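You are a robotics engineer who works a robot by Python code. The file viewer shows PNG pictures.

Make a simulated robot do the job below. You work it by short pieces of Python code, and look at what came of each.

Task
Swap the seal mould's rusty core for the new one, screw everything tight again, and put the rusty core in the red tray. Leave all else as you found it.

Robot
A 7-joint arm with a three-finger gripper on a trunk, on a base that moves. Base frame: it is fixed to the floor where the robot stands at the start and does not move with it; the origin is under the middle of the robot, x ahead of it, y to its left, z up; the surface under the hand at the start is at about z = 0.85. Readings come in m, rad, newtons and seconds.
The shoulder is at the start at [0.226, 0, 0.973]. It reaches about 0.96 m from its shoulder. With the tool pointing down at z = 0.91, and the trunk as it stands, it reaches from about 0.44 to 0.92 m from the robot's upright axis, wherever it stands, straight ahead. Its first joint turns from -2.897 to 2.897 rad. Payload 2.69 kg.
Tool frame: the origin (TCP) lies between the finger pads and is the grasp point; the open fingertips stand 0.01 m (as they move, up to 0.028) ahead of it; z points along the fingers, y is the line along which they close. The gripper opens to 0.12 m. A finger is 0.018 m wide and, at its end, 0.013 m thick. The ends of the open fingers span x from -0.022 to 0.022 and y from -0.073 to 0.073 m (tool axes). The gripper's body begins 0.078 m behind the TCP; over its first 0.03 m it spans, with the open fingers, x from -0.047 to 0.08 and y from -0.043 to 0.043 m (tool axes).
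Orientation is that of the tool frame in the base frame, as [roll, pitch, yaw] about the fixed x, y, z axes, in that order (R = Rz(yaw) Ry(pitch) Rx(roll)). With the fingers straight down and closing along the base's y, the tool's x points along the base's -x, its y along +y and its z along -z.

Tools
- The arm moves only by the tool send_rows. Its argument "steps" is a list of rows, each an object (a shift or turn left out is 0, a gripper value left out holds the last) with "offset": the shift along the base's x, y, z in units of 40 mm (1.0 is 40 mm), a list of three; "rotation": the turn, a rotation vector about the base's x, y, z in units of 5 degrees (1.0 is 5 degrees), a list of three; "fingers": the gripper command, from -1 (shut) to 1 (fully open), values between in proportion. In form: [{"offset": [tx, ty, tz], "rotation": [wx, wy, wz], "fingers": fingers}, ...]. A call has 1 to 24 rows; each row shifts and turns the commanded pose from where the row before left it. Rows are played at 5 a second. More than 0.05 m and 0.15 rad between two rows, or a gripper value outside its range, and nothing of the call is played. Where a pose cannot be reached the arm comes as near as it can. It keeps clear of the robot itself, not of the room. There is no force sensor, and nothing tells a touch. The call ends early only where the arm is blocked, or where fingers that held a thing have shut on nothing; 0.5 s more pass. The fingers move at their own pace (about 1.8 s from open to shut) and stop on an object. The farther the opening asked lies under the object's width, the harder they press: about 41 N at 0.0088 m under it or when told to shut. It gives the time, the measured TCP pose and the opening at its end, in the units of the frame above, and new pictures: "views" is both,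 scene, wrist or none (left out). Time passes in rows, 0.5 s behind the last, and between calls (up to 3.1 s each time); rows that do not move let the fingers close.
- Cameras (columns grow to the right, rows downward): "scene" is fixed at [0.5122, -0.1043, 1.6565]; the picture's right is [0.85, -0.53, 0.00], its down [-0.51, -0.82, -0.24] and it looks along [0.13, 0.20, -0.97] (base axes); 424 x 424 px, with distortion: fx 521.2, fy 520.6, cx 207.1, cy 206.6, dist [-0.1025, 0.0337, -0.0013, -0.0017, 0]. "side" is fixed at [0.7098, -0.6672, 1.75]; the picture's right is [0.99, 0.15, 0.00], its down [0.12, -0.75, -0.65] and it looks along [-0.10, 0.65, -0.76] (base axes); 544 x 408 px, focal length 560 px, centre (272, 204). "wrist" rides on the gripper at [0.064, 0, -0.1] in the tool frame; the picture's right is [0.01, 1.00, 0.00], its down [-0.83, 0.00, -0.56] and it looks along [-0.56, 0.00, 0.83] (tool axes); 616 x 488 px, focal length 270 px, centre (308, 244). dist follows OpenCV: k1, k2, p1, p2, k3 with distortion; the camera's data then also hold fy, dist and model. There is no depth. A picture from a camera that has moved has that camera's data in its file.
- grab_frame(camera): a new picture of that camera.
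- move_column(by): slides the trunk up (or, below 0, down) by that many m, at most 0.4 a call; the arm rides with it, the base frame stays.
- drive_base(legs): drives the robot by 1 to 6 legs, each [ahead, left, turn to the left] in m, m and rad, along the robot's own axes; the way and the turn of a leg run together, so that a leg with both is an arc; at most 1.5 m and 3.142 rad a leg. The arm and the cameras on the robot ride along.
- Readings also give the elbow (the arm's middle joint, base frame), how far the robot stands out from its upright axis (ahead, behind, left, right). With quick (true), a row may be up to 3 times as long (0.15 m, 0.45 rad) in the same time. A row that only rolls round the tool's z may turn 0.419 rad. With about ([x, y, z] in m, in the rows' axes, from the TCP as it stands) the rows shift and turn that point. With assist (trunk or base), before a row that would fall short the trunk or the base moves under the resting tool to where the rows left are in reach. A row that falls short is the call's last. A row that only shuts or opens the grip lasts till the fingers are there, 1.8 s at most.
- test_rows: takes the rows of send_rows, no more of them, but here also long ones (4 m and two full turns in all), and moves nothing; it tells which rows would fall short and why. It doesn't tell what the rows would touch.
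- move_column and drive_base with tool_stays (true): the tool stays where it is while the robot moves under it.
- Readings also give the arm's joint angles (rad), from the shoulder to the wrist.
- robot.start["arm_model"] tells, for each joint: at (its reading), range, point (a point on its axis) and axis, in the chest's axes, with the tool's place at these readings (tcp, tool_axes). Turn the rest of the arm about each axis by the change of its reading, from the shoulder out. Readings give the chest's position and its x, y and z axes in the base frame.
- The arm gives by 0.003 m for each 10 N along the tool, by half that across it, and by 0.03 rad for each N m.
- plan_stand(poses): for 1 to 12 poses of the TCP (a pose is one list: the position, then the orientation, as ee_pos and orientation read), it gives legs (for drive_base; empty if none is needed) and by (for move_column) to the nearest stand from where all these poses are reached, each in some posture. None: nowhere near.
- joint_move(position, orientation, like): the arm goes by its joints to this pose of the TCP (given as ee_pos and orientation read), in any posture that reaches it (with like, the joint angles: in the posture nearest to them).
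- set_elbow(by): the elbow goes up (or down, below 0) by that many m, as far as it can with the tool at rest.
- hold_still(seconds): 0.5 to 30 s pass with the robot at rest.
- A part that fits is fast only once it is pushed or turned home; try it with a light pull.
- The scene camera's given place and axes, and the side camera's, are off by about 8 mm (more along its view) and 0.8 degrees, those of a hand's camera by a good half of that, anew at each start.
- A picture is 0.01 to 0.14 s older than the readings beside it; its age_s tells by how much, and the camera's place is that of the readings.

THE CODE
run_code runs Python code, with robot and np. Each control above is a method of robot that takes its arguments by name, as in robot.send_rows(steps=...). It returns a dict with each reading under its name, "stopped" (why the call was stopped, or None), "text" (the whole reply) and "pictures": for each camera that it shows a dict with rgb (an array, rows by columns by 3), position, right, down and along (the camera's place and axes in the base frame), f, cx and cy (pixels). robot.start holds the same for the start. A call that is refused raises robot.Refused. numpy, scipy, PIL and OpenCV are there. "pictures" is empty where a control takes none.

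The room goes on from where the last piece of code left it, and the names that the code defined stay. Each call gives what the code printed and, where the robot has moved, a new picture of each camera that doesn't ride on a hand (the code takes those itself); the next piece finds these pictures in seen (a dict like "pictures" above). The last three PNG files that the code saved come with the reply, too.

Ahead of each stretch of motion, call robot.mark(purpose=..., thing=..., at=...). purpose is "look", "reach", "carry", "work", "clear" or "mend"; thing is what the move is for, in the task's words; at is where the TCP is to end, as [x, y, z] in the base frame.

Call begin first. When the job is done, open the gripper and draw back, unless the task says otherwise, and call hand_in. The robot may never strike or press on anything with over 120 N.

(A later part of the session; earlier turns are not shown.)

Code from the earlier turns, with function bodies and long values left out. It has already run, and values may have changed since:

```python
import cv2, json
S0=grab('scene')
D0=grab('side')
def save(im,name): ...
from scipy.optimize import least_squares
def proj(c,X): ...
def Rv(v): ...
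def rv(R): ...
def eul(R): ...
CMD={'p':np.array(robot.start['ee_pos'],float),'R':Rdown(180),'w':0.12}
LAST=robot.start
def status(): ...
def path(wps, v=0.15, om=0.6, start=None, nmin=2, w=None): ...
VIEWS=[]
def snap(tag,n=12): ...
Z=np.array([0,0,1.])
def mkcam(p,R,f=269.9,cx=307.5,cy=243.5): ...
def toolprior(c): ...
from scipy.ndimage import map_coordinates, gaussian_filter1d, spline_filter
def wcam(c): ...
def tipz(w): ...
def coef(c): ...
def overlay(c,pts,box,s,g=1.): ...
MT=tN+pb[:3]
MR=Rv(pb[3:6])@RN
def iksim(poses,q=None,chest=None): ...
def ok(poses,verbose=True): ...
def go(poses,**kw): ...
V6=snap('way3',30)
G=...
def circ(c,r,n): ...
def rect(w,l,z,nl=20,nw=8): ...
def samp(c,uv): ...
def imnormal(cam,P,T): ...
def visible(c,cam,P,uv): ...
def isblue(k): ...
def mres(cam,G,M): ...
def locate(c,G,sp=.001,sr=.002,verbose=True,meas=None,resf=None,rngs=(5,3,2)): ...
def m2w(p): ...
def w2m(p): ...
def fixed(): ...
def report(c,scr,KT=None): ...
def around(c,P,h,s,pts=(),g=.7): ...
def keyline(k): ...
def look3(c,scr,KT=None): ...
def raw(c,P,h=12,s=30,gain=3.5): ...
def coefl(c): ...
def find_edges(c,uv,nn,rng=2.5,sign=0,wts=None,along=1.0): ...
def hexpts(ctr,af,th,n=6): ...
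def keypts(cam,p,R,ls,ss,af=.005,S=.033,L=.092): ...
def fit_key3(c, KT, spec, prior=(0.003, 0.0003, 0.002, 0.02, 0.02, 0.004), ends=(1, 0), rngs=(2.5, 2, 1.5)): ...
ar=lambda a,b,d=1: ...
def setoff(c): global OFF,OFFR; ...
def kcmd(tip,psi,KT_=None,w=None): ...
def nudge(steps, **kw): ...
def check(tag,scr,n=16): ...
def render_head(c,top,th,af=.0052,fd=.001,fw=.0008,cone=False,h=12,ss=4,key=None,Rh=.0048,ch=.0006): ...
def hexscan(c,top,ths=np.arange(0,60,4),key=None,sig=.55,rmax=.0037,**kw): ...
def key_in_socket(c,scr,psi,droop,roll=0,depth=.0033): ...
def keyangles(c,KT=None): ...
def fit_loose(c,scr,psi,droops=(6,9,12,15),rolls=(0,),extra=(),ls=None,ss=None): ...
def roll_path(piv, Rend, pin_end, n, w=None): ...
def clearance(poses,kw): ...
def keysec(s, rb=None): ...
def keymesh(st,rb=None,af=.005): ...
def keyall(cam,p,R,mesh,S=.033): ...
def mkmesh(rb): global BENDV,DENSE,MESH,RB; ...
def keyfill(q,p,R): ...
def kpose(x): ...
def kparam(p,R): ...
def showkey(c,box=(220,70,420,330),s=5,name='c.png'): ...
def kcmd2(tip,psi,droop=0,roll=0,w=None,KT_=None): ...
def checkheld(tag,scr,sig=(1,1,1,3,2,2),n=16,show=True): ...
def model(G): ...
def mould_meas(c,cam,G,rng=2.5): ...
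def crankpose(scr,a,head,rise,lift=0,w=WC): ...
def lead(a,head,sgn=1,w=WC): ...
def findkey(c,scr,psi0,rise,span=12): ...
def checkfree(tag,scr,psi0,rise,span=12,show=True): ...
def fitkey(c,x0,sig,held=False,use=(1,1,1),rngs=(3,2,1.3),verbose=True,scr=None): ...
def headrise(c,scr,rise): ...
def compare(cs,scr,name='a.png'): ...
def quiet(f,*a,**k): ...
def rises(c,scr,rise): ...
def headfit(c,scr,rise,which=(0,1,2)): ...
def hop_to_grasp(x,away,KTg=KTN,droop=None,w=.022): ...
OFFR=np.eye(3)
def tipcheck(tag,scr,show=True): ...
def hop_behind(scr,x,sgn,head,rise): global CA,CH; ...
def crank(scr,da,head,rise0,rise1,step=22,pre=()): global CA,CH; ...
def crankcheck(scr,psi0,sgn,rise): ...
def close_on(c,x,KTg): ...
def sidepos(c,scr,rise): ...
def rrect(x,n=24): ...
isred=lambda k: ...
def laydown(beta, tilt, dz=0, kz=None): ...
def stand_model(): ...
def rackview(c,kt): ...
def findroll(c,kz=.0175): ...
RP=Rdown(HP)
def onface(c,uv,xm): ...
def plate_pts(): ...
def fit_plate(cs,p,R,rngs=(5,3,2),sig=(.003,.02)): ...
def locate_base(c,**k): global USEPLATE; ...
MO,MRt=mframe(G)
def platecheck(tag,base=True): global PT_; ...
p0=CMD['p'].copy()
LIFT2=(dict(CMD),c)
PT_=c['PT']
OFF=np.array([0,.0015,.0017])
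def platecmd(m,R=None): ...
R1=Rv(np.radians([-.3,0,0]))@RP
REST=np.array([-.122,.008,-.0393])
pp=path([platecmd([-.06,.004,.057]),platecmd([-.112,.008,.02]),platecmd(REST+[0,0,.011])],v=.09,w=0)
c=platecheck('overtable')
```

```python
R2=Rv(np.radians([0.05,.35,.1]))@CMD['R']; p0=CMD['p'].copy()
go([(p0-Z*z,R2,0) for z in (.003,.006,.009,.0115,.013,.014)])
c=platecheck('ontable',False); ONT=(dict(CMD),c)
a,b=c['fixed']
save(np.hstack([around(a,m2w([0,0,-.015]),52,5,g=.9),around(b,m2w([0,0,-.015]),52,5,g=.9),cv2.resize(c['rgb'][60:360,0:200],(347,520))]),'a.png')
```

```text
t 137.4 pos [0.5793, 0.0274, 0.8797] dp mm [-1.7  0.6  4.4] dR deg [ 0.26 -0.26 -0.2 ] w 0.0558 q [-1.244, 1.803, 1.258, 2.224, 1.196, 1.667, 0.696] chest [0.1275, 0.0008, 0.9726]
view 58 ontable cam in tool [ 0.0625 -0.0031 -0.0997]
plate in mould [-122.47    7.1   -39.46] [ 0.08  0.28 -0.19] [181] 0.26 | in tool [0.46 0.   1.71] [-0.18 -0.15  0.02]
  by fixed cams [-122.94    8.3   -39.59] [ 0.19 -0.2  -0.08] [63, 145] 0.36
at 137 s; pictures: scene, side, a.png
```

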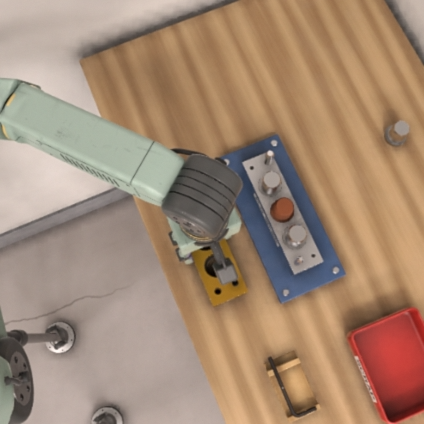

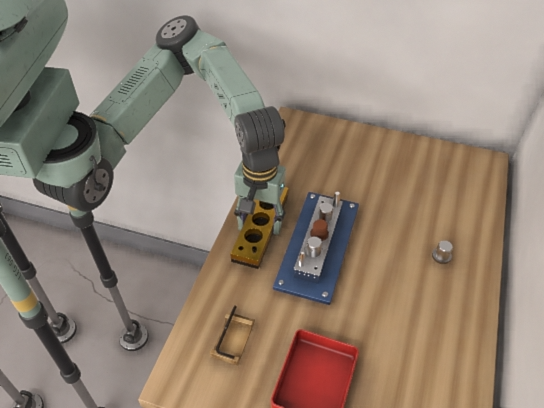

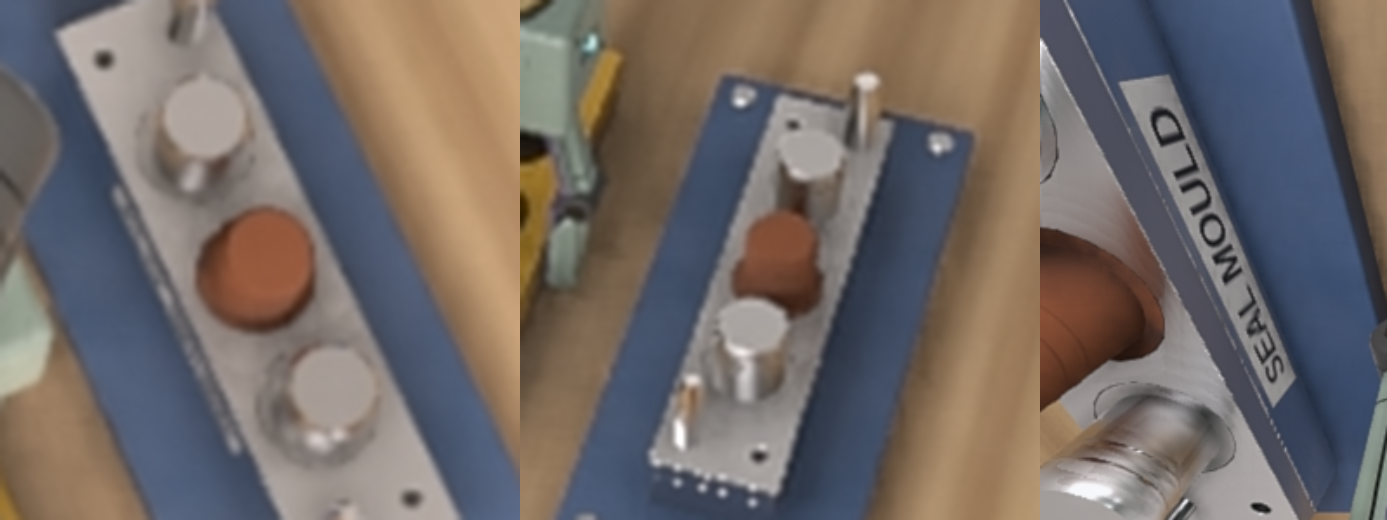

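```python
OFF=np.array([-.0006,.002,.0025]); p0=CMD['p'].copy()
pcore=m2w([-.0002,0,-.021+tipz(.028)])
robot.mark(purpose='clear',thing="the mould's plates",at=[float(v) for v in p0+Z*.04])
go([(p0,CMD['R'],.068),(p0+Z*.01,CMD['R'],.068),(p0+Z*.028,CMD['R'],.068),(p0+Z*.042,CMD['R'],.068)],quiet=True)
c=snap('leftplates',8); c['cam']=wcam(c); VP=c
robot.mark(purpose='reach',thing='rusty core',at=[float(v) for v in pcore])
go(path([(p0+[.02,-.004,.072],RP),(pcore+[-.04,.007,.046]-OFF,RP),(pcore+Z*.03-OFF,RP)],v=.11,w=.048))
c=snap('overcore',12); locate_base(c); VC0=c
save(overlay(c,[],(170,0,470,330),3,.9),'a.png')
```

```text
view 59 leftplates cam in tool [ 0.0631 -0.0003 -0.1004]
t 141.7 pos [0.6993, -0.0002, 0.9541] dp mm [-1.2  1.   1.7] dR deg [-0.08  0.22 -0.16] w 0.0477 q [-0.934, 1.915, 1.295, 1.726, 1.176, 1.775, 0.85] chest [0.1261, -0.0005, 0.9741]
view 60 overcore cam in tool [ 0.0627 -0.0012 -0.1001]
overcore n 32 rms 0.18 dp [0.76 0.59 0.64] dr [ 0.02 -0.01  0.03] tool-cmd [-0.3   1.89  2.68] [-0.04  0.19 -0.15]
at 142 s; pictures: scene, side, a.png
```

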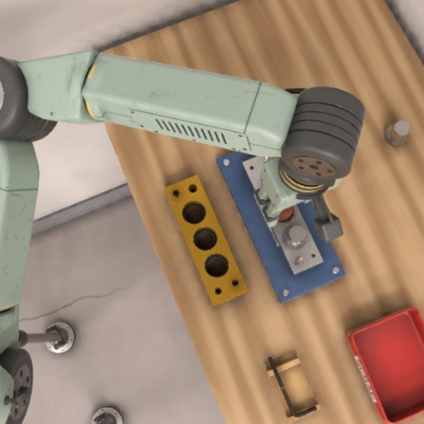

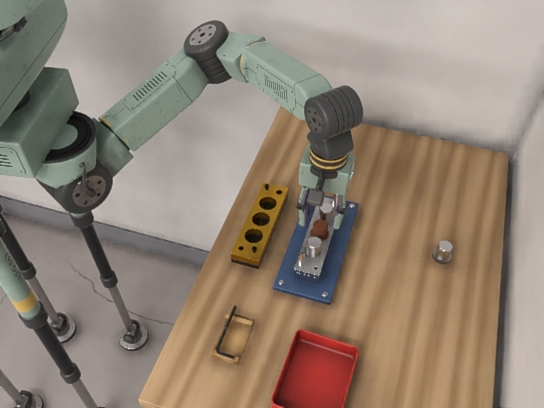

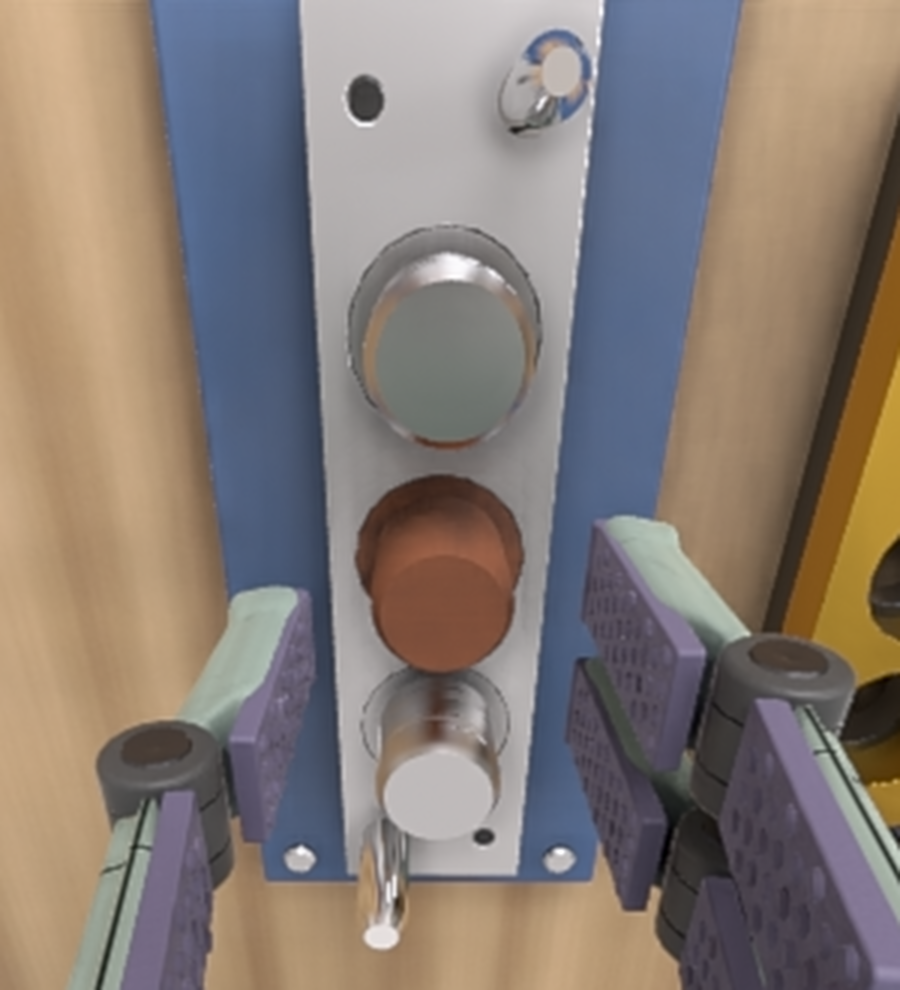

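```python
setoff(c)
go(path([(pcore-OFF,OFFR.T@RP)],v=.05,w=.04))
go([(CMD['p'],CMD['R'],0)])
c=snap('gripcore',16); locate_base(c); VC1=c; CORECMD=dict(CMD)
B=dict(hw=.025,hl=.095,z=-.028,rp=.0182,rt=.0123,rh=.003)
def open_model(B):
    it=[('blk',s) for s in rect(B['hw'],B['hl'],B['z'],40,10)]+[('pock',circ((0,k*.044,B['z']),B['rp'],48)) for k in(-1,1)]+[('ctop',circ((0,k*.044,0),B['rt'],36)) for k in(-1,1)]+[('hole',circ((k*.014,-k*.0801,B['z']),B['rh'],12)) for k in(-1,1)]
    return np.vstack([s[0] for k,s in it]),np.vstack([s[1] for k,s in it]),np.concatenate([[k]*len(s[0]) for k,s in it])
save(np.hstack([overlay(q,[(proj(q['cam'],m2w(open_model(B)[0])),(0,255,0))],(235,0,405,370),3,.9) for q in (VC0,VC1)]),'a.png')
```

```text
t 143.0 pos [0.7001, 0.0008, 0.9244] dp mm [-0.1  1.9  2.2] dR deg [ 0.   -0.26 -0.25] w 0.0396 q [-0.948, 1.878, 1.332, 1.78, 1.223, 1.726, 0.834] chest [0.1262, -0.0005, 0.9741]
t 144.0 pos [0.7, 0.0012, 0.9246] dp mm [-0.2  2.3  2.4] dR deg [ 0.   -0.26 -0.37] w 0.0275 q [-0.948, 1.878, 1.332, 1.782, 1.225, 1.726, 0.834] chest [0.1261, -0.0005, 0.9741]
view 61 gripcore cam in tool [ 0.0637 -0.0009 -0.0999]
gripcore n 27 rms 0.12 dp [ 0.78 -0.1  -0.07] dr [ 0.   -0.01  0.01] tool-cmd [0.43 1.99 2.57] [ 0.02 -0.26 -0.33]
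at 144 s; pictures: scene, side, a.png
```

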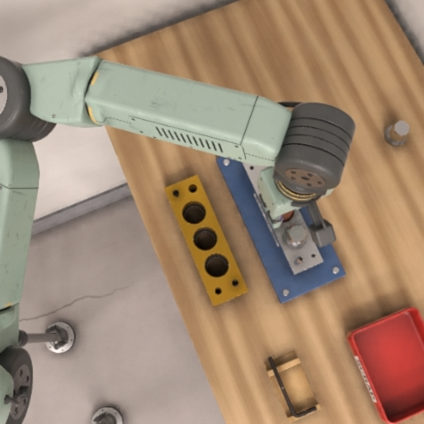

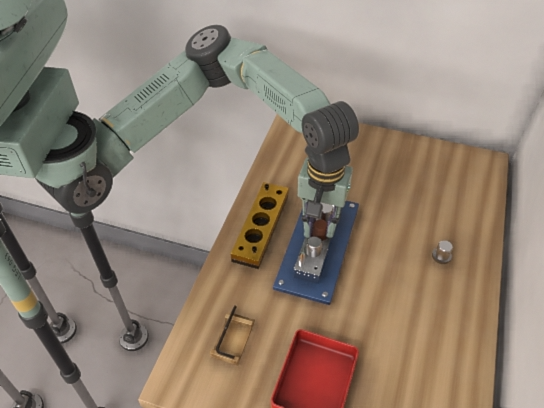

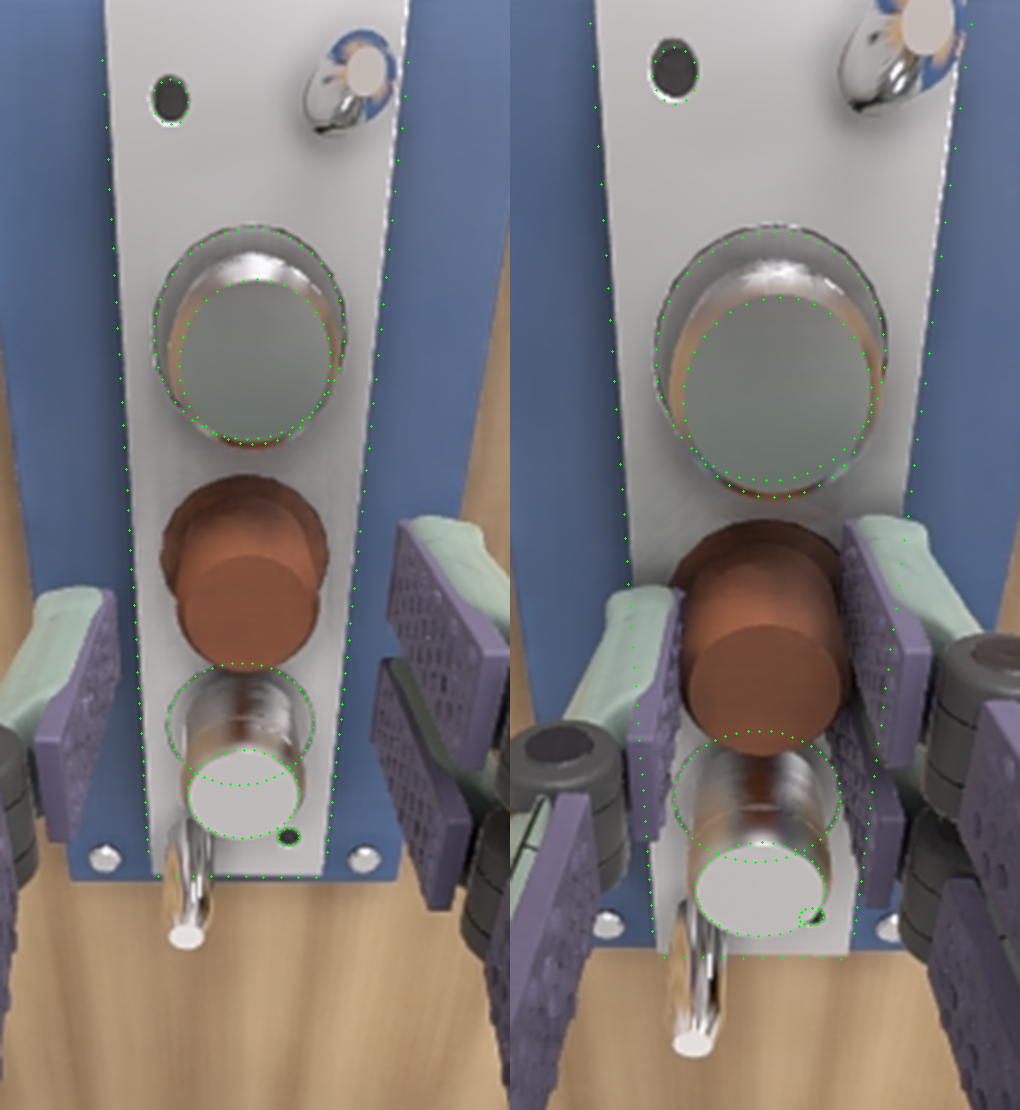

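```python
ptray=np.array([.7229,-.2827,.8935]); p0=CMD['p'].copy(); R0=CMD['R'].copy()
robot.mark(purpose='carry',thing='rusty core to the red tray',at=[float(v) for v in ptray])
go([(p0+Z*z,R0,0) for z in (.003,.008,.017,.03,.04)])
c=snap('coreup',12); locate_base(c); VC2=c; c['fixed']=fixed()
assert LAST['width']>.025 and abs(LAST['ee_pos'][2]-CMD['p'][2]-.002)<.004
go(path([(p0+[0,-.025,.057],RP),(np.array([.715,-.21,.975]),RP),(ptray+Z*.04-OFF,RP),(ptray+Z*.004-OFF,RP)],v=.14,w=0))
c=snap('intray',10); a,b=fixed()
save(np.hstack([overlay(VC2,[],(235,60,405,330),2,.9),around(VC2['fixed'][1],MO,45,6,g=.9),c['rgb'][:270,185:455].repeat(2,0).repeat(2,1)]),'a.png')
```

```text
t 145.5 pos [0.7005, -0.0007, 0.9644] dp mm [0.3 0.4 2.2] dR deg [ 0.   -0.26 -0.37] w 0.0275 q [-0.934, 1.929, 1.279, 1.719, 1.173, 1.784, 0.852] chest [0.1262, -0.0005, 0.974]
view 62 coreup cam in tool [ 0.0654  0.0003 -0.1008]
coreup n 34 rms 0.16 dp [0.69 1.36 0.26] dr [ 0.06 -0.02  0.01] tool-cmd [0.11 0.82 3.16] [ 0.09 -0.28 -0.35]
t 148.8 pos [0.723, -0.2844, 0.8961] dp mm [-0.2  0.2  1.3] dR deg [-0.22 -0.29 -0.1 ] w 0.0275 q [-0.222, 1.918, 1.555, 1.412, 1.232, 1.634, 0.525] chest [0.1264, 0.0005, 0.9726]
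view 63 intray cam in tool [ 0.0622 -0.0027 -0.1004]
at 149 s; pictures: scene, side, a.png
```

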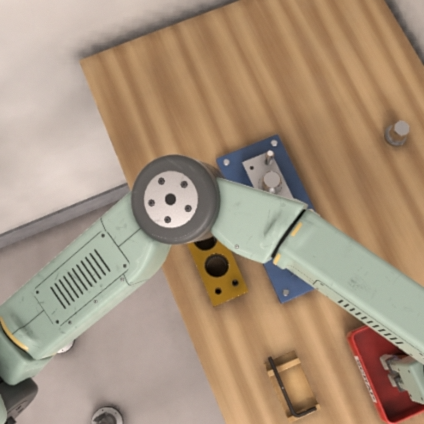

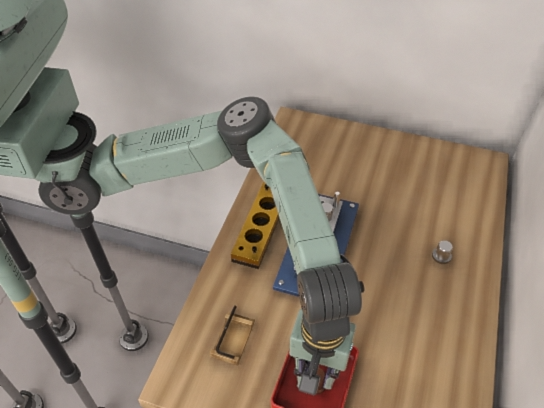

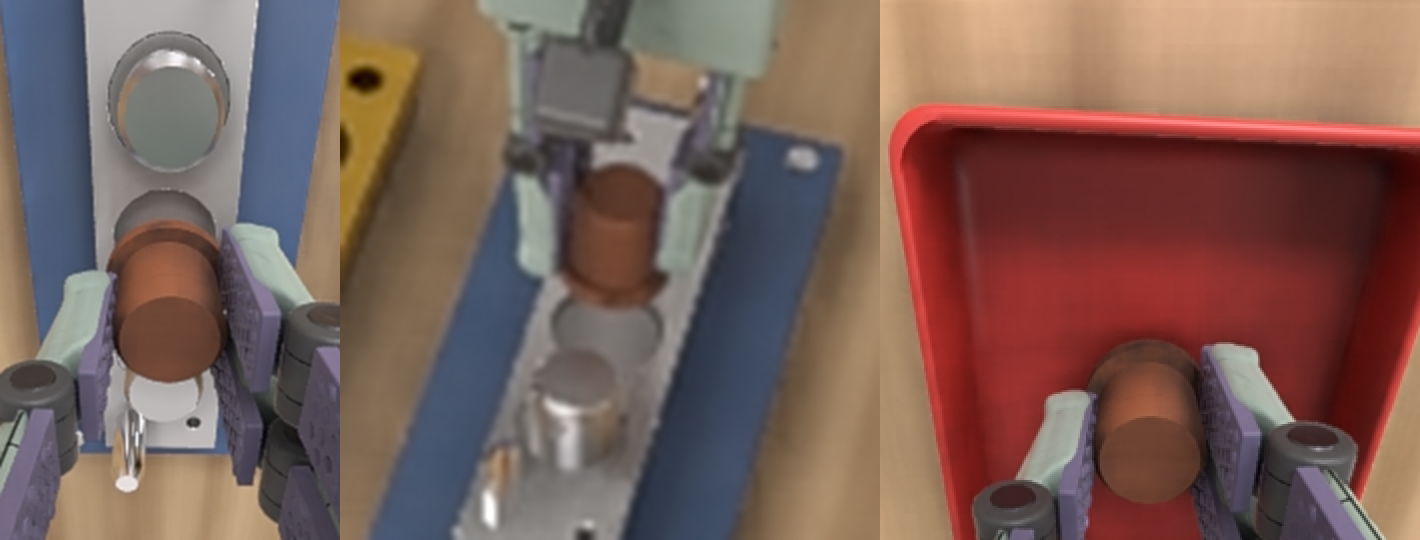

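```python
p0=CMD['p'].copy()
go([(p0-Z*.002,RP,0),(p0-Z*.004,RP,0),(p0-Z*.004,RP,0)])
robot.mark(purpose='clear',thing='rusty core',at=[float(v) for v in p0+Z*.05])
go([(p0-Z*.004,RP,.046)])
def fit_circle(cs,ctr,r,free=(0,1,2,3),rngs=(4,2.5,1.5),sel=None,mask=True):
    x=np.r_[ctr,r]; free=list(free)
    for rng in rngs:
        E=[]
        for q in cs:
            P,T=circ(x[:3],x[3],48); uv,n=imnormal(q['cam'],P,T); Q,g=find_edges(q,np.clip(uv,-50,700),n,rng if 'w' in q else min(rng,2),along=.5); g=g>2
            if mask: g&=visible(q,q['cam'],P,uv)
            if sel: g&=sel(q,Q,n)
            E.append((Q,n,g))
        def f(y):
            z=x.copy(); z[free]=y; return np.concatenate([((proj(q['cam'],circ(z[:3],z[3],48)[0])-Q)*n).sum(1)[g] for q,(Q,n,g) in zip(cs,E)])
        s=least_squares(f,x[free],loss='cauchy',f_scale=.3,x_scale=.001); x[free]=s.x
    return x,len(s.fun),round(float(np.median(abs(s.fun))),2)
xn,n,r=fit_circle([S0,D0,VIEWS[17],V6],[.9438,.0112,.8842],.0123); print(xn,n,r)
pnew=np.r_[xn[:2],.8842+.0063]
pp=path([(p0+Z*.05,RP),(np.array([.88,-.09,.96]),RP),(pnew+Z*.035-OFF,RP),(pnew-OFF,RP)]); print(ok(pp))
print(robot.plan_stand(poses=[[float(v) for v in np.r_[pnew+Z*z,eul(RP)]] for z in (0,.06)])['text'])
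```

```text
t 149.5 pos [0.7227, -0.2845, 0.896] dp mm [-0.5  0.1  5.2] dR deg [-0.25 -0.46 -0.16] w 0.0275 q [-0.223, 1.918, 1.555, 1.417, 1.236, 1.63, 0.524] chest [0.1261, 0.0006, 0.9727]
t 150.2 pos [0.7234, -0.2843, 0.8926] dp mm [0.2 0.3 1.8] dR deg [-0.03 -0.2  -0.04] w 0.0455 q [-0.22, 1.915, 1.56, 1.412, 1.234, 1.634, 0.525] chest [0.1263, 0.0005, 0.9725]
[0.9409 0.0112 0.886  0.0121] 179 0.21
would fall short: row 14, 15 (row 14: the arm is stretched; short by 0.032 m and 0.0 rad; the last pose is in reach with the trunk moved by 0.05 m; with assist the robot looks for a place from which the rows are in reach)
False
legs: [[0.225, 0.0, 0.0]]
by: 0.0
at 150 s; pictures: scene, side
```

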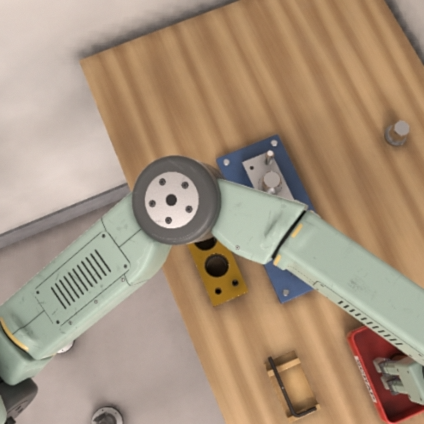

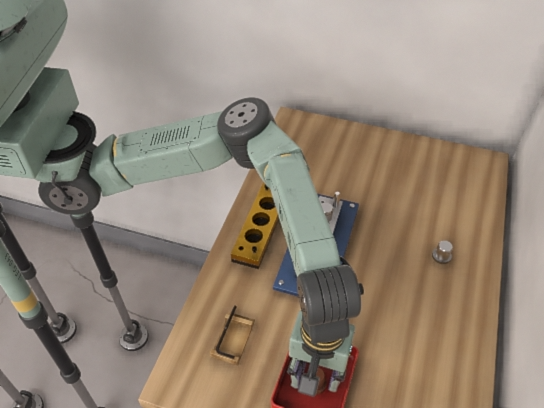

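```python
robot.mark(purpose='clear',thing='rusty core',at=[float(v) for v in CMD['p']+Z*.06])
z0=LAST['chest position'][2]; LAST=robot.move_column(by=.06); CMD['p']=CMD['p']+Z*.06; status(); print(LAST['stopped'],LAST['trunk travel left (down, up)'])
pnew=np.r_[xn[:2],.886+.0063]
for dx in (0,.004,.008):
    pp=path([(np.array([.85,-.11,.955]),RP),(pnew+[dx-.003,0,.033]-OFF,RP),(pnew+[dx,0,0]-OFF,RP)]); print(dx,ok(pp),iksim(pp)[-1])
```

```text
t 151.5 pos [0.7243, -0.284, 0.9515] dp mm [1.1 0.6 0.7] dR deg [-0.03 -0.2  -0.04] w 0.0455 q [-0.22, 1.918, 1.566, 1.415, 1.23, 1.628, 0.525] chest [0.1272, -0.0003, 1.0339]
None [-0.61, 0.003]
0 True [-0.2103  1.7239  1.6897  0.3936  1.4024  1.6669  1.547 ]
would fall short: row 13 (row 13: the arm is stretched; short by 0.005 m and 0.0 rad; another posture of the arm reaches the last pose; with assist the robot looks for a place from which the rows are in reach)
0.004 False [-0.075   1.705   1.6926  0.1235  1.4334  1.6891  1.6808]
would fall short: row 13 (row 13: the arm is stretched; short by 0.013 m and 0.0 rad; no clear posture reaches the last pose from here; it does with the base 0.1 m ahead and 0.0 to the left; it does with the tool turned by [-0.035, -0.262, 0.0] rad about the base axes; with assist the robot looks for a place from which the rows are in reach)
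0.008 False [ 0.3309  1.6569  1.7412 -0.6858  1.4863  1.7467  2.0837]
at 152 s; pictures: scene, side
```

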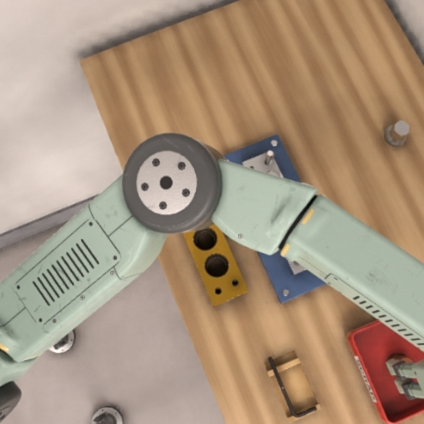

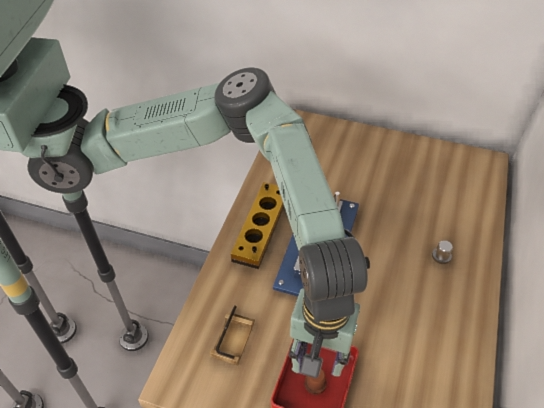

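```python
OFF=np.array([.0005,.001,.001])
robot.mark(purpose='reach',thing='new core',at=[float(v) for v in pnew])
go(path([(np.array([.85,-.12,.955]),RP),(pnew+[-.007,-.002,.03]-OFF,RP)],v=.16,w=.056))
c=snap('overnew',12); c['cam']=wcam(c); c['tool']=toolprior(c); print((c['tool'][0]-CMD['p'])*1e3)
x2,n,r=fit_circle([c],xn[:3],.0121,free=(0,1)); print(x2,n,r)
save(overlay(c,[(proj(c['cam'],circ(x2[:3],x2[3],48)[0]),(0,255,0)),(proj(c['cam'],circ(x2[:3]-Z*.028,.018,48)[0]),(255,0,0))],(235,130,405,280),4,.9),'a.png')
```

```text
t 154.6 pos [0.9316, 0.0085, 0.9226] dp mm [-1.8  0.3  1.3] dR deg [-0.13 -0.07 -0.16] w 0.0563 q [-0.246, 1.773, 1.669, 0.461, 1.391, 1.71, 1.515] chest [0.1269, -0.0003, 1.0339]
view 64 overnew cam in tool [ 0.0652 -0.0009 -0.0999]
[-2.0322 -0.7344  1.471 ]
[0.9397 0.009  0.886  0.0121] 48 0.07
at 155 s; pictures: scene, side, a.png
```

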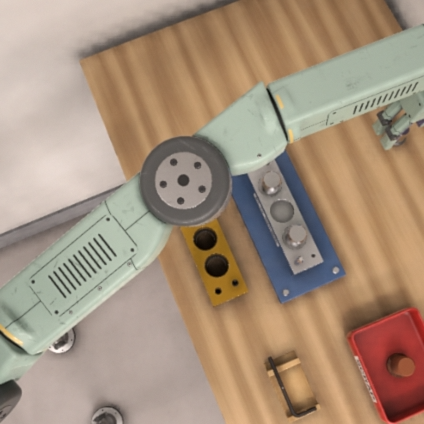

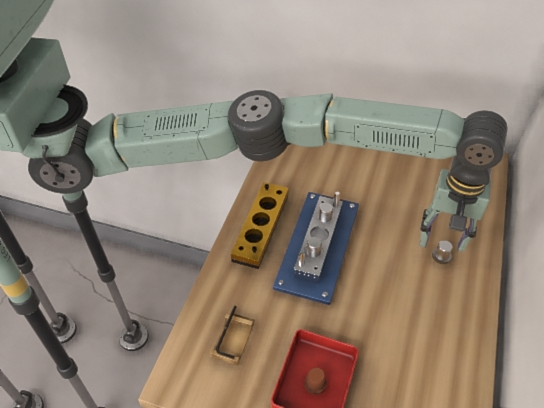

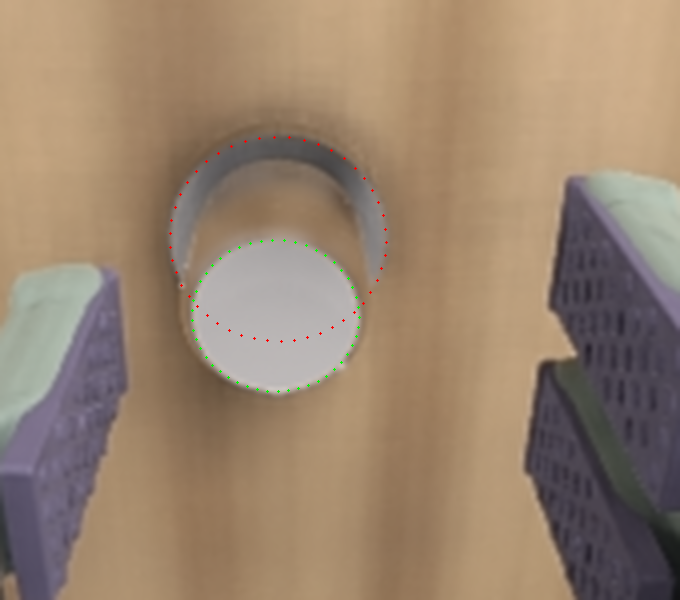

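```python
OFF=np.array([-.0015,-.0005,.0012]); pnew=np.r_[x2[:2],.886+.0065]
go(path([(pnew+[-.0015,0,0]-OFF,RP)],v=.05,w=.042))
c=snap('atnew',12); c['cam']=wcam(c); c['tool']=toolprior(c)
x3,n,r=fit_circle([c],x2[:3],.0121,free=(0,1,2)); d=c['tool'][1].T@(x3[:3]-c['tool'][0]); print('core top in tool',d*1e3,n,r)
p1=CMD['p']+RP[:,0]*d[0]
go([(p1,RP,.036),(p1,RP,0)])
c=snap('gripnew',12); TC=mkcam(MT,MR)
def core_in_tool(c):
    q=dict(c); q['cam']=mkcam(RP@MT,RP@MR); x,n,r=fit_circle([q],RP@[0,.0003,.0065],.0121,free=(0,1,2),mask=False); x1,n1,r1=fit_circle([q],RP@[0,.0003,.0065],.0121,free=(0,1),mask=False)
    print(c['tag'],'core top in tool',np.round(RP.T@x[:3]*1e3,2),n,r,np.round(RP.T@x1[:3]*1e3,2)); return RP.T@x[:3]
core_in_tool(VC1); CT=core_in_tool(c)
save(np.hstack([overlay(q,[(proj(TC,circ(CT+[0,0,.028],.018,48)[0]),(255,0,0))],(270,160,370,270),4,.9) for q in (VC1,c)]),'a.png')
```

```text
t 155.9 pos [0.9405, 0.0116, 0.8933] dp mm [0.8 2.1 2. ] dR deg [-0.13 -0.07 -0.04] w 0.0417 q [-0.204, 1.728, 1.682, 0.375, 1.407, 1.676, 1.56] chest [0.127, -0.0003, 1.0339]
view 65 atnew cam in tool [ 0.0645  0.0003 -0.0991]
core top in tool [ 0.5545 -0.3039  7.3   ] 47 0.05
t 157.4 pos [0.939, 0.0096, 0.893] dp mm [-0.6  0.7  1.7] dR deg [-0.13 -0.07 -0.16] w 0.0272 q [-0.211, 1.73, 1.682, 0.393, 1.407, 1.674, 1.552] chest [0.127, -0.0003, 1.0339]
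view 66 gripnew cam in tool [ 0.0642 -0.0024 -0.1004]
gripcore core top in tool [0.58 0.11 6.66] 44 0.11 [0.66 0.1  6.5 ]
gripnew core top in tool [-0.86  0.17  7.28] 48 0.06 [-0.4   0.13  6.5 ]
at 157 s; pictures: scene, side, a.png
```

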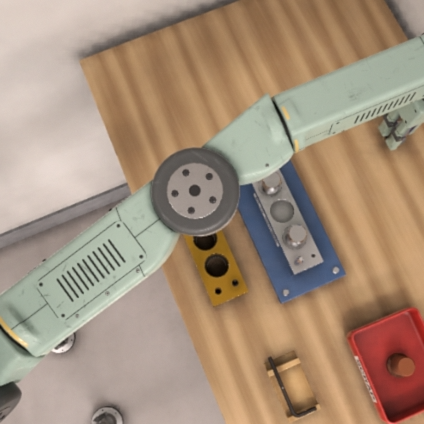

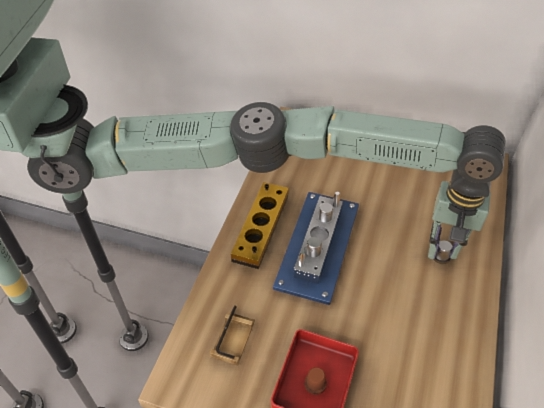

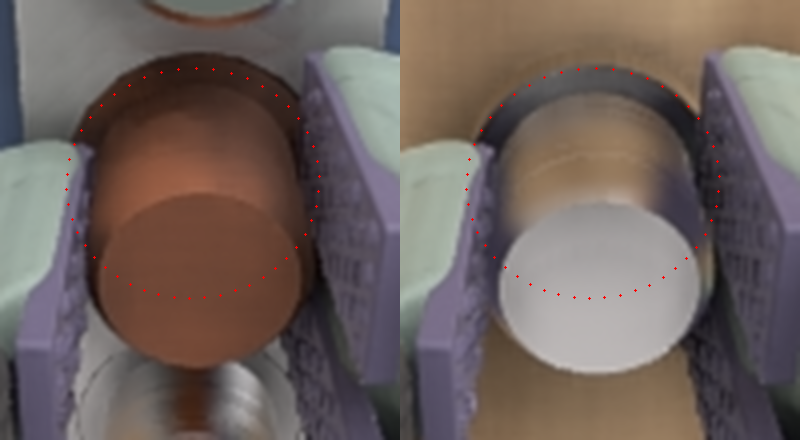

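```python
B.update(hw=.0243,hl=.0945,rt=.0121,rp=.0185)
def open_pts(B,off=np.zeros(4)):
    P,T,K=open_model(B); g=(K=='blk')|(K=='ctop')|(K=='pock'); P,T,K=P[g].copy(),T[g],K[g]
    P[(K=='ctop')&(P[:,1]<0),:2]+=off[:2]; P[(K=='ctop')&(P[:,1]>0),:2]+=off[2:]
    Pb,Tb,Kb=model(G); g=Kb=='base'; return m2w(np.vstack([P,Pb[g]])),np.vstack([T,Tb[g]])@MRt.T,np.r_[K,Kb[g]]
def valley(c,uv,nn,rng):
    t=np.arange(-rng-2,rng+2.01,.1); P=uv[:,None]+t[None,:,None]*nn[:,None]; pr=map_coordinates(coef(c)[1],[P[...,1],P[...,0]],order=3,prefilter=False,mode='nearest')
    d=np.minimum(pr[:,:-40],pr[:,40:])-pr[:,20:-20]; i=(gaussian_filter1d(pr,5,axis=1,order=2)[:,20:-20]).argmax(1); return uv+t[20:-20][i][:,None]*nn,d[np.arange(len(i)),i]
COFF=np.zeros(4)
def open_meas(c,cam,B,rng):
    P,T,K=open_pts(B,COFF); uv,n=imnormal(cam,P,T); v=visible(c,cam,P,uv); uv=np.clip(uv,-50,700); Q,g=find_edges(c,uv,n,rng,along=.7)
    b=K=='base'; Q[b],g[b]=find_edges(c,uv[b],n[b],rng,1,wts=(1,0,0),along=.7); b=K=='pock'; Q[b],g[b]=valley(c,uv[b],n[b],rng)
    m=np.zeros((488,616),np.uint8); m2=m.copy()
    for k in(-1,1): cv2.fillConvexPoly(m,cv2.convexHull(proj(cam,m2w(np.vstack([circ((0,k*.044,z),.015,24)[0] for z in(0,-.028)]))).round().astype(np.int32)),1)
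    if c.get('CT') is not None: cv2.fillConvexPoly(m2,cv2.convexHull(proj(TC,np.vstack([circ(c['CT']+[0,0,z],r,24)[0] for z,r in((0,.015),(.028,.019),(.036,.019))])).round().astype(np.int32)),1)
    ii=(np.clip(uv[:,1],0,487).astype(int),np.clip(uv[:,0],0,615).astype(int)); ins=samp(c,Q-n*2.5); out=samp(c,Q+n*2.5)
    return Q,n,v&(g>4)&(m2[ii]==0)&(((K=='blk')&isblue(out)&~isblue(ins))|(K=='ctop')|((K=='pock')&(m[ii]==0))|((K=='base')&isblue(ins)&(out[:,0]>1.2*out[:,2])))
def open_res(cam,B,M,off=None):
    Q,n,g=M; return ((proj(cam,open_pts(B,COFF if off is None else off)[0][g])-Q[g])*n[g]).sum(1)
VC1['CT']=VC2['CT']=np.array([.0006,.0001,.0066]); vs=[VC0,VC1,VC2]
for it in range(3):
    for q in vs: locate(q,B,meas=open_meas,resf=open_res,verbose=False,rngs=(3,2))
    pri=[toolprior(q) for q in vs]
    def f(x):
        b=dict(B); b.update(hw=x[0],hl=x[1],rp=x[2]); r=[x[3:7]/.0002]
        for j,q in enumerate(vs):
            d=x[7+6*j:13+6*j]; R=Rv(d[3:])@pri[j][1]; r+=[open_res(mkcam(pri[j][0]+d[:3]+R@MT,R@MR),b,q['M'],x[3:7])/.35,d[:3]/.001,d[3:]/.0015]
        return np.concatenate(r)
    s=least_squares(f,np.r_[B['hw'],B['hl'],B['rp'],COFF,np.zeros(18)],loss='soft_l1',x_scale=.001); B.update(hw=s.x[0],hl=s.x[1],rp=s.x[2]); COFF=s.x[3:7]
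print(s.x[:7]*1e3)
def corepos(q):
    locate(q,B,meas=open_meas,resf=open_res,rngs=(4,3,2)); tp,tR=q['tool']; d=w2m(tp+tR@(q['CT']+[0,0,.036]))-[0,0,-.028]; print('  core bottom from pocket mouth',np.round(d*1e3,2),'lean',np.round(np.degrees(MRt.T@tR[:,2])[:2],2)); return d
for q in vs[1:]: corepos(q)
OFF=np.array([0,.0015,.002]); RCo=Rv(np.radians([0,.15,0]))@RP
def corecmd(m): return m2w(np.array(m)+[0,0,-.028])-RP@(CT+[0,0,.036])-OFF,RCo
robot.mark(purpose='carry',thing='new core into the mould',at=[float(v) for v in corecmd([0,0,-.008])[0]])
go(path([(CMD['p']+[-.012,0,.025],RP),corecmd([.12,.02,.032]),corecmd([.015,0,.026]),corecmd([0,0,.012]),corecmd([0,0,.0025])],v=.11,w=0))
c=snap('overpocket',12); c['CT']=CT; core_in_tool(c); d=corepos(c); c['fixed']=fixed()
save(np.hstack([overlay(c,[(proj(c['cam'],m2w(circ((0,0,-.028),B['rp'],48)[0])),(0,255,0))],(270,150,370,270),5,.8),around(c['fixed'][1],m2w([0,0,-.02]),30,10,g=.8)]),'a.png')
```

```text
[  24.0626 -299.1947   18.1754   -0.0277    0.351    -0.0175    0.8424]
gripcore n 119 rms 0.3 dp [ 0.77  0.83 -0.44] dr [-0.15 -0.08  0.04] tool-cmd [0.42 2.92 2.2 ] [-0.13 -0.33 -0.31]
  core bottom from pocket mouth [ 0.64  0.53 -7.74] lean [ 0.53 -0.01]
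coreup n 96 rms 0.43 dp [0.75 2.07 0.05] dr [-0.11 -0.01  0.03] tool-cmd [0.18 1.52 2.95] [-0.07 -0.27 -0.33]
  core bottom from pocket mouth [ 0.57 -0.86 33.  ] lean [0.47 0.04]
t 160.7 pos [0.7002, -0.0003, 0.9336] dp mm [0.  1.3 0.3] dR deg [-0.1  -0.04 -0.22] w 0.0272 q [-0.962, 1.897, 1.464, 1.834, 1.225, 1.585, 0.841] chest [0.1257, -0.0006, 1.0342]
view 67 overpocket cam in tool [ 0.0649 -0.0012 -0.1008]
overpocket core top in tool [-0.87  0.17  7.28] 47 0.1 [-0.43  0.13  6.5 ]
overpocket n 115 rms 0.32 dp [0.65 1.45 0.57] dr [-0.08 -0.03  0.07] tool-cmd [0.64 1.84 1.46] [-0.26 -0.04 -0.15]
  core bottom from pocket mouth [0.53 0.23 1.96] lean [-0.07 -0.28]
at 161 s; pictures: scene, side, a.png
```

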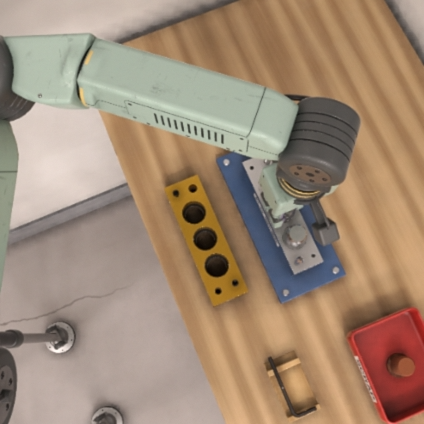

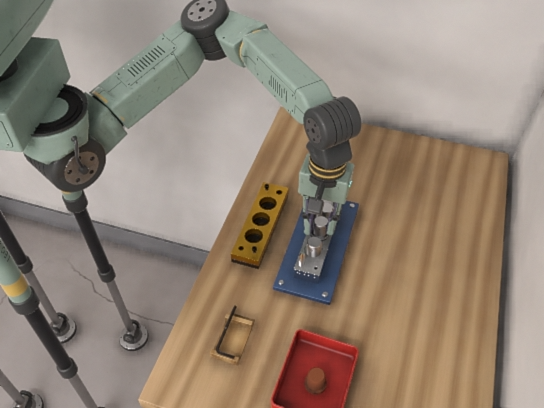

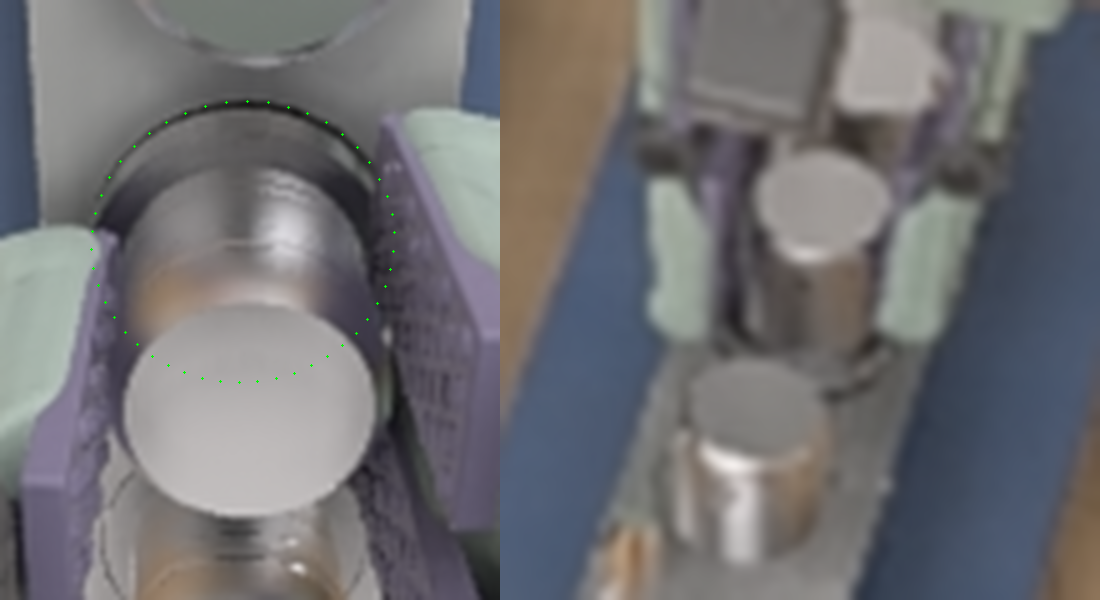

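```python
B['hl']=.094
def mnudge(steps,w=None,R=None,**k):
    p0=CMD['p'].copy(); return go([(p0+MRt@np.array(s[:3])/1e3,CMD['R'] if R is None else R,w) for s in steps],**k)
robot.mark(purpose='carry',thing='new core into the mould',at=[float(v) for v in corecmd([0,0,-.008])[0]])
mnudge([(-.3,0,-1),(-.3,0,-2.5),(-.3,0,-4),(-.3,0,-5.5)])
c=snap('inpocket',12); c['CT']=CT; d=corepos(c)
```

```text
t 161.8 pos [0.6989, -0.0008, 0.9309] dp mm [-1.   0.8  3.1] dR deg [ 0.01 -0.12 -0.22] w 0.0272 q [-0.963, 1.894, 1.47, 1.841, 1.234, 1.578, 0.836] chest [0.1257, -0.0006, 1.0342]
view 68 inpocket cam in tool [ 0.064  -0.0023 -0.0985]
inpocket n 148 rms 0.3 dp [ 0.69  1.   -0.07] dr [-0.19 -0.03  0.03] tool-cmd [0.31 1.27 2.5 ] [-0.23 -0.14 -0.19]
  core bottom from pocket mouth [ 0.07 -0.34 -2.5 ] lean [ 0.03 -0.22]
at 162 s; pictures: scene, side
```

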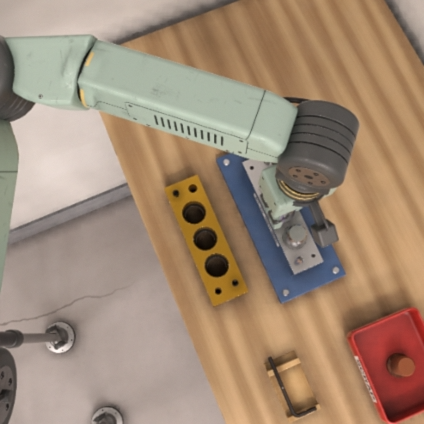

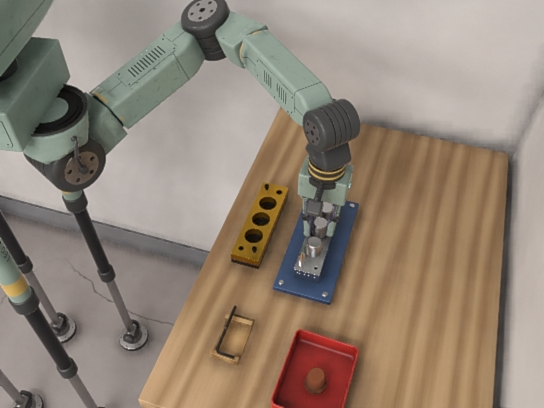

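```python
import inspect
robot.mark(purpose='carry',thing='new core',at=[float(v) for v in CMD['p']+[0,0,-.0065]])
mnudge([(0.1,0.2,-2.2),(0.2,0.4,-4.8),(0.2,0.5,-6.5)])
c=snap('newcore3',12); c['CT']=CT; corepos(c); print('tool-cmd',np.round((c['tool'][0]-CMD['p'])*1e3,2))
f=fixed(); save(np.hstack([c['rgb'][:,100:540],around(f[1],m2w([0,0,-.02]),61,4,g=.9)]),'a.png')
```

```text
t 162.6 pos [0.6998, -0.0004, 0.9252] dp mm [-0.3  0.7  3.9] dR deg [-0.15 -0.33 -0.22] w 0.0272 q [-0.963, 1.887, 1.478, 1.845, 1.243, 1.569, 0.836] chest [0.1254, -0.0007, 1.0344]
view 69 newcore3 cam in tool [ 0.0644 -0.002  -0.0997]
newcore3 n 149 rms 0.27 dp [ 0.58  1.08 -0.03] dr [-0.16  0.1   0.03] tool-cmd [0.64 1.11 3.94] [-0.35 -0.2  -0.19]
  core bottom from pocket mouth [ 0.67 -0.05 -7.57] lean [ 0.1  -0.34]
tool-cmd [0.64 1.11 3.94]
at 163 s; pictures: scene, side, a.png
```

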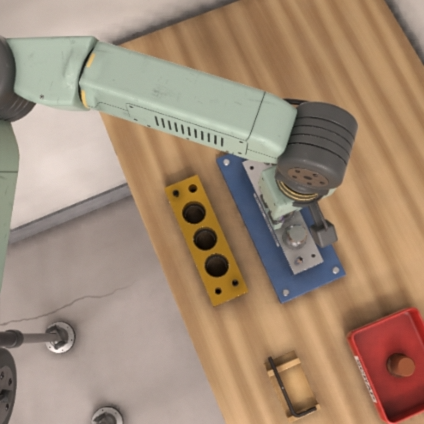

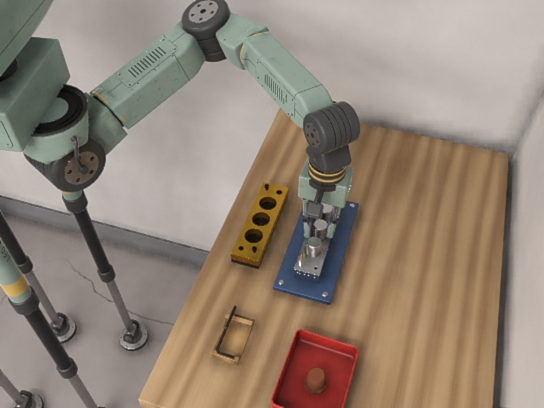

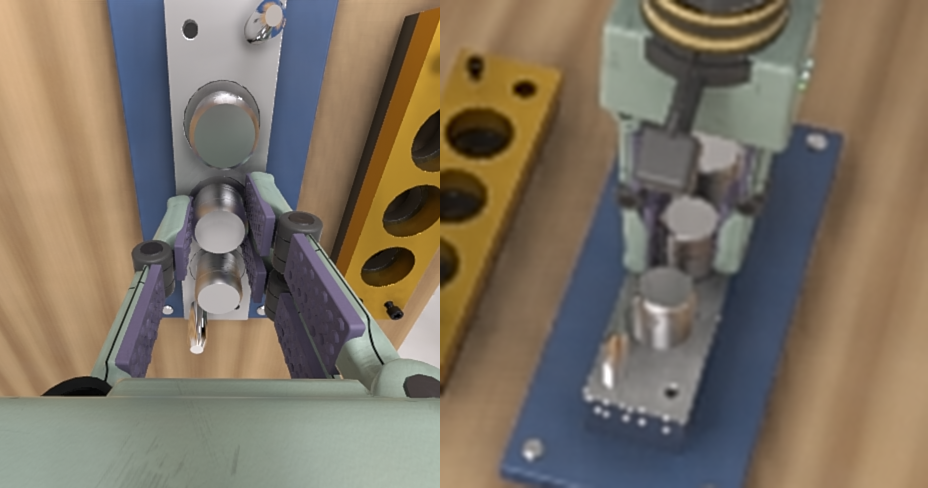

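```python
robot.mark(purpose='work',thing='new core',at=[float(v) for v in CMD['p']+[0,0,-.002]])
mnudge([(0,0,-2.0)])
c=snap('newcore4',12); c['CT']=CT; corepos(c)
print(ONT[0], ONT[1]['tag'], w2m(ONT[0]['p'])*1e3, PT_, OFF)
```

```text
t 163.0 pos [0.6997, -0.0004, 0.9251] dp mm [-0.4  0.7  5.8] dR deg [-0.15 -0.33 -0.22] w 0.0272 q [-0.962, 1.885, 1.48, 1.843, 1.243, 1.569, 0.836] chest [0.1248, -0.0008, 1.0359]
view 70 newcore4 cam in tool [ 0.0645 -0.0022 -0.0997]
newcore4 n 149 rms 0.31 dp [0.48 1.18 0.02] dr [-0.13  0.09  0.02] tool-cmd [0.47 1.18 5.89] [-0.3  -0.19 -0.2 ]
  core bottom from pocket mouth [ 0.48  0.04 -7.61] lean [ 0.08 -0.29]
{'p': array([0.581 , 0.0268, 0.8753]), 'R': array([[-0.156 , -0.9877, -0.0061],
       [-0.9877,  0.156 , -0.0044],
       [ 0.0053,  0.0053, -1.    ]]), 'w': 0} ontable [-121.7777    6.9776  -42.2559] (array([ 0.0004, -0.    ,  0.0017]), array([[ 0.0007, -1.    ,  0.0042],
       [-1.    , -0.0007, -0.0035],
       [ 0.0035, -0.0042, -1.    ]])) [0.     0.0015 0.002 ]
at 163 s; pictures: scene, side
```

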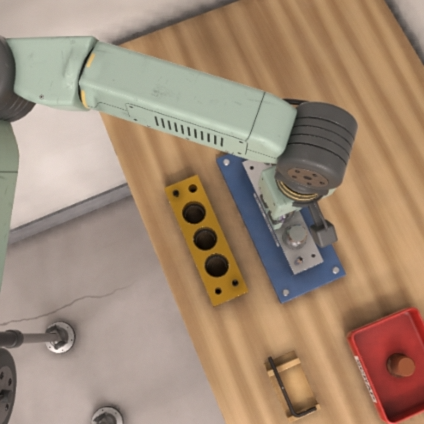

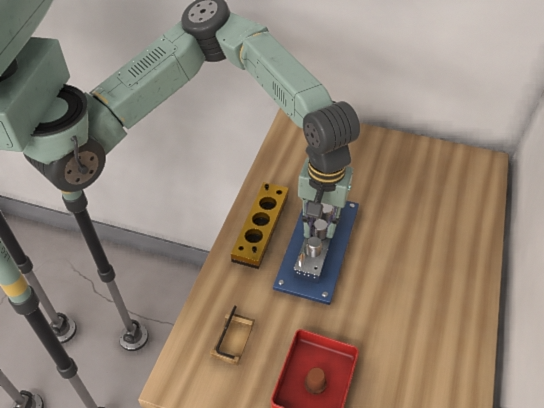

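```python
robot.mark(purpose='clear',thing='new core',at=[float(v) for v in m2w([0,0,.045])])
mnudge([(0,0,3.0)]); mnudge([(0,0,0)],w=.046)
OFF=np.array([0,.001,.0025])
pg=m2w(np.array([-122.7,7.8,-39.5+1.7])/1e3)-OFF
print(tipz(.075),tipz(.056))
robot.mark(purpose='reach',thing='mould plates',at=[float(v) for v in pg])
pp=path([(CMD['p']+Z*.036,RP),(m2w([-.06,.004,.05]),RP),(pg+Z*.06+MRt[:,0]*.006,RP),(pg+Z*.032,RP)],v=.13)
pp=[(p,R,.046 if i<2 else .075) for i,(p,R,_) in enumerate(pp)]
for p,R,w in pp: print(np.round(w2m(p)*1e3,1),w)
go(pp)
c=snap('over_stack',12); locate_base(c)
p,R,n,r=fit_plate([c],m2w(np.array([-122.7,7.8,-39.5])/1e3),MRt); tp,tR=c['tool']
print('plate',np.round(w2m(p)*1e3,2),np.round(np.degrees(rv(MRt.T@R)),2),n,r,'in tool',np.round(tR.T@(p-tp)*1e3,2))
c['plate']=(p,R)
f=fixed(); save(np.hstack([c['rgb'][:,:],around(f[1],m2w([0,0,-.02]),61,4,g=.9)]),'a.png')
```

```text
t 163.4 pos [0.6998, -0.0004, 0.9251] dp mm [-0.3  0.7  2.8] dR deg [-0.13 -0.22 -0.22] w 0.0272 q [-0.962, 1.887, 1.478, 1.843, 1.241, 1.571, 0.836] chest [0.1251, -0.0008, 1.0356]
t 164.4 pos [0.6997, -0.0006, 0.9215] dp mm [-0.4  0.5 -0.8] dR deg [-0.13 -0.22 -0.22] w 0.0458 q [-0.962, 1.885, 1.482, 1.847, 1.244, 1.567, 0.834] chest [0.1253, -0.0008, 1.0356]
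0.024685902493442456 0.027328128887844652
[ 0.3 -1.8 20.2] 0.046
[ 0.3 -1.8 40.7] 0.046
[-14.2  -0.3  46.3] 0.075
[-44.1   2.7  49.5] 0.075
[-69.6   4.6  49. ] 0.075
[-94.5   6.   39.5] 0.075
[-113.6    6.8   24.4] 0.075
[-121.2    6.8    4.9] 0.075
[-122.5    6.8   -8.3] 0.075
t 166.6 pos [0.5803, 0.0284, 0.9121] dp mm [0.1 1.6 2.9] dR deg [-0.13 -0.07 -0.22] w 0.0753 q [-1.267, 1.868, 1.363, 2.257, 1.21, 1.536, 0.719] chest [0.1253, -0.0008, 1.0357]
view 71 over_stack cam in tool [ 0.066  -0.0013 -0.1004]
over_stack n 0 rms nan dp [0. 0. 0.] dr [0. 0. 0.] tool-cmd [-0.01  0.18  3.29] [-0.17 -0.05 -0.18]
plate [-121.56    7.65  -39.37] [ 0.    0.24 -0.13] [200] 0.19 in tool [-0.76 -0.97 34.36]
at 167 s; pictures: scene, side, a.png
```

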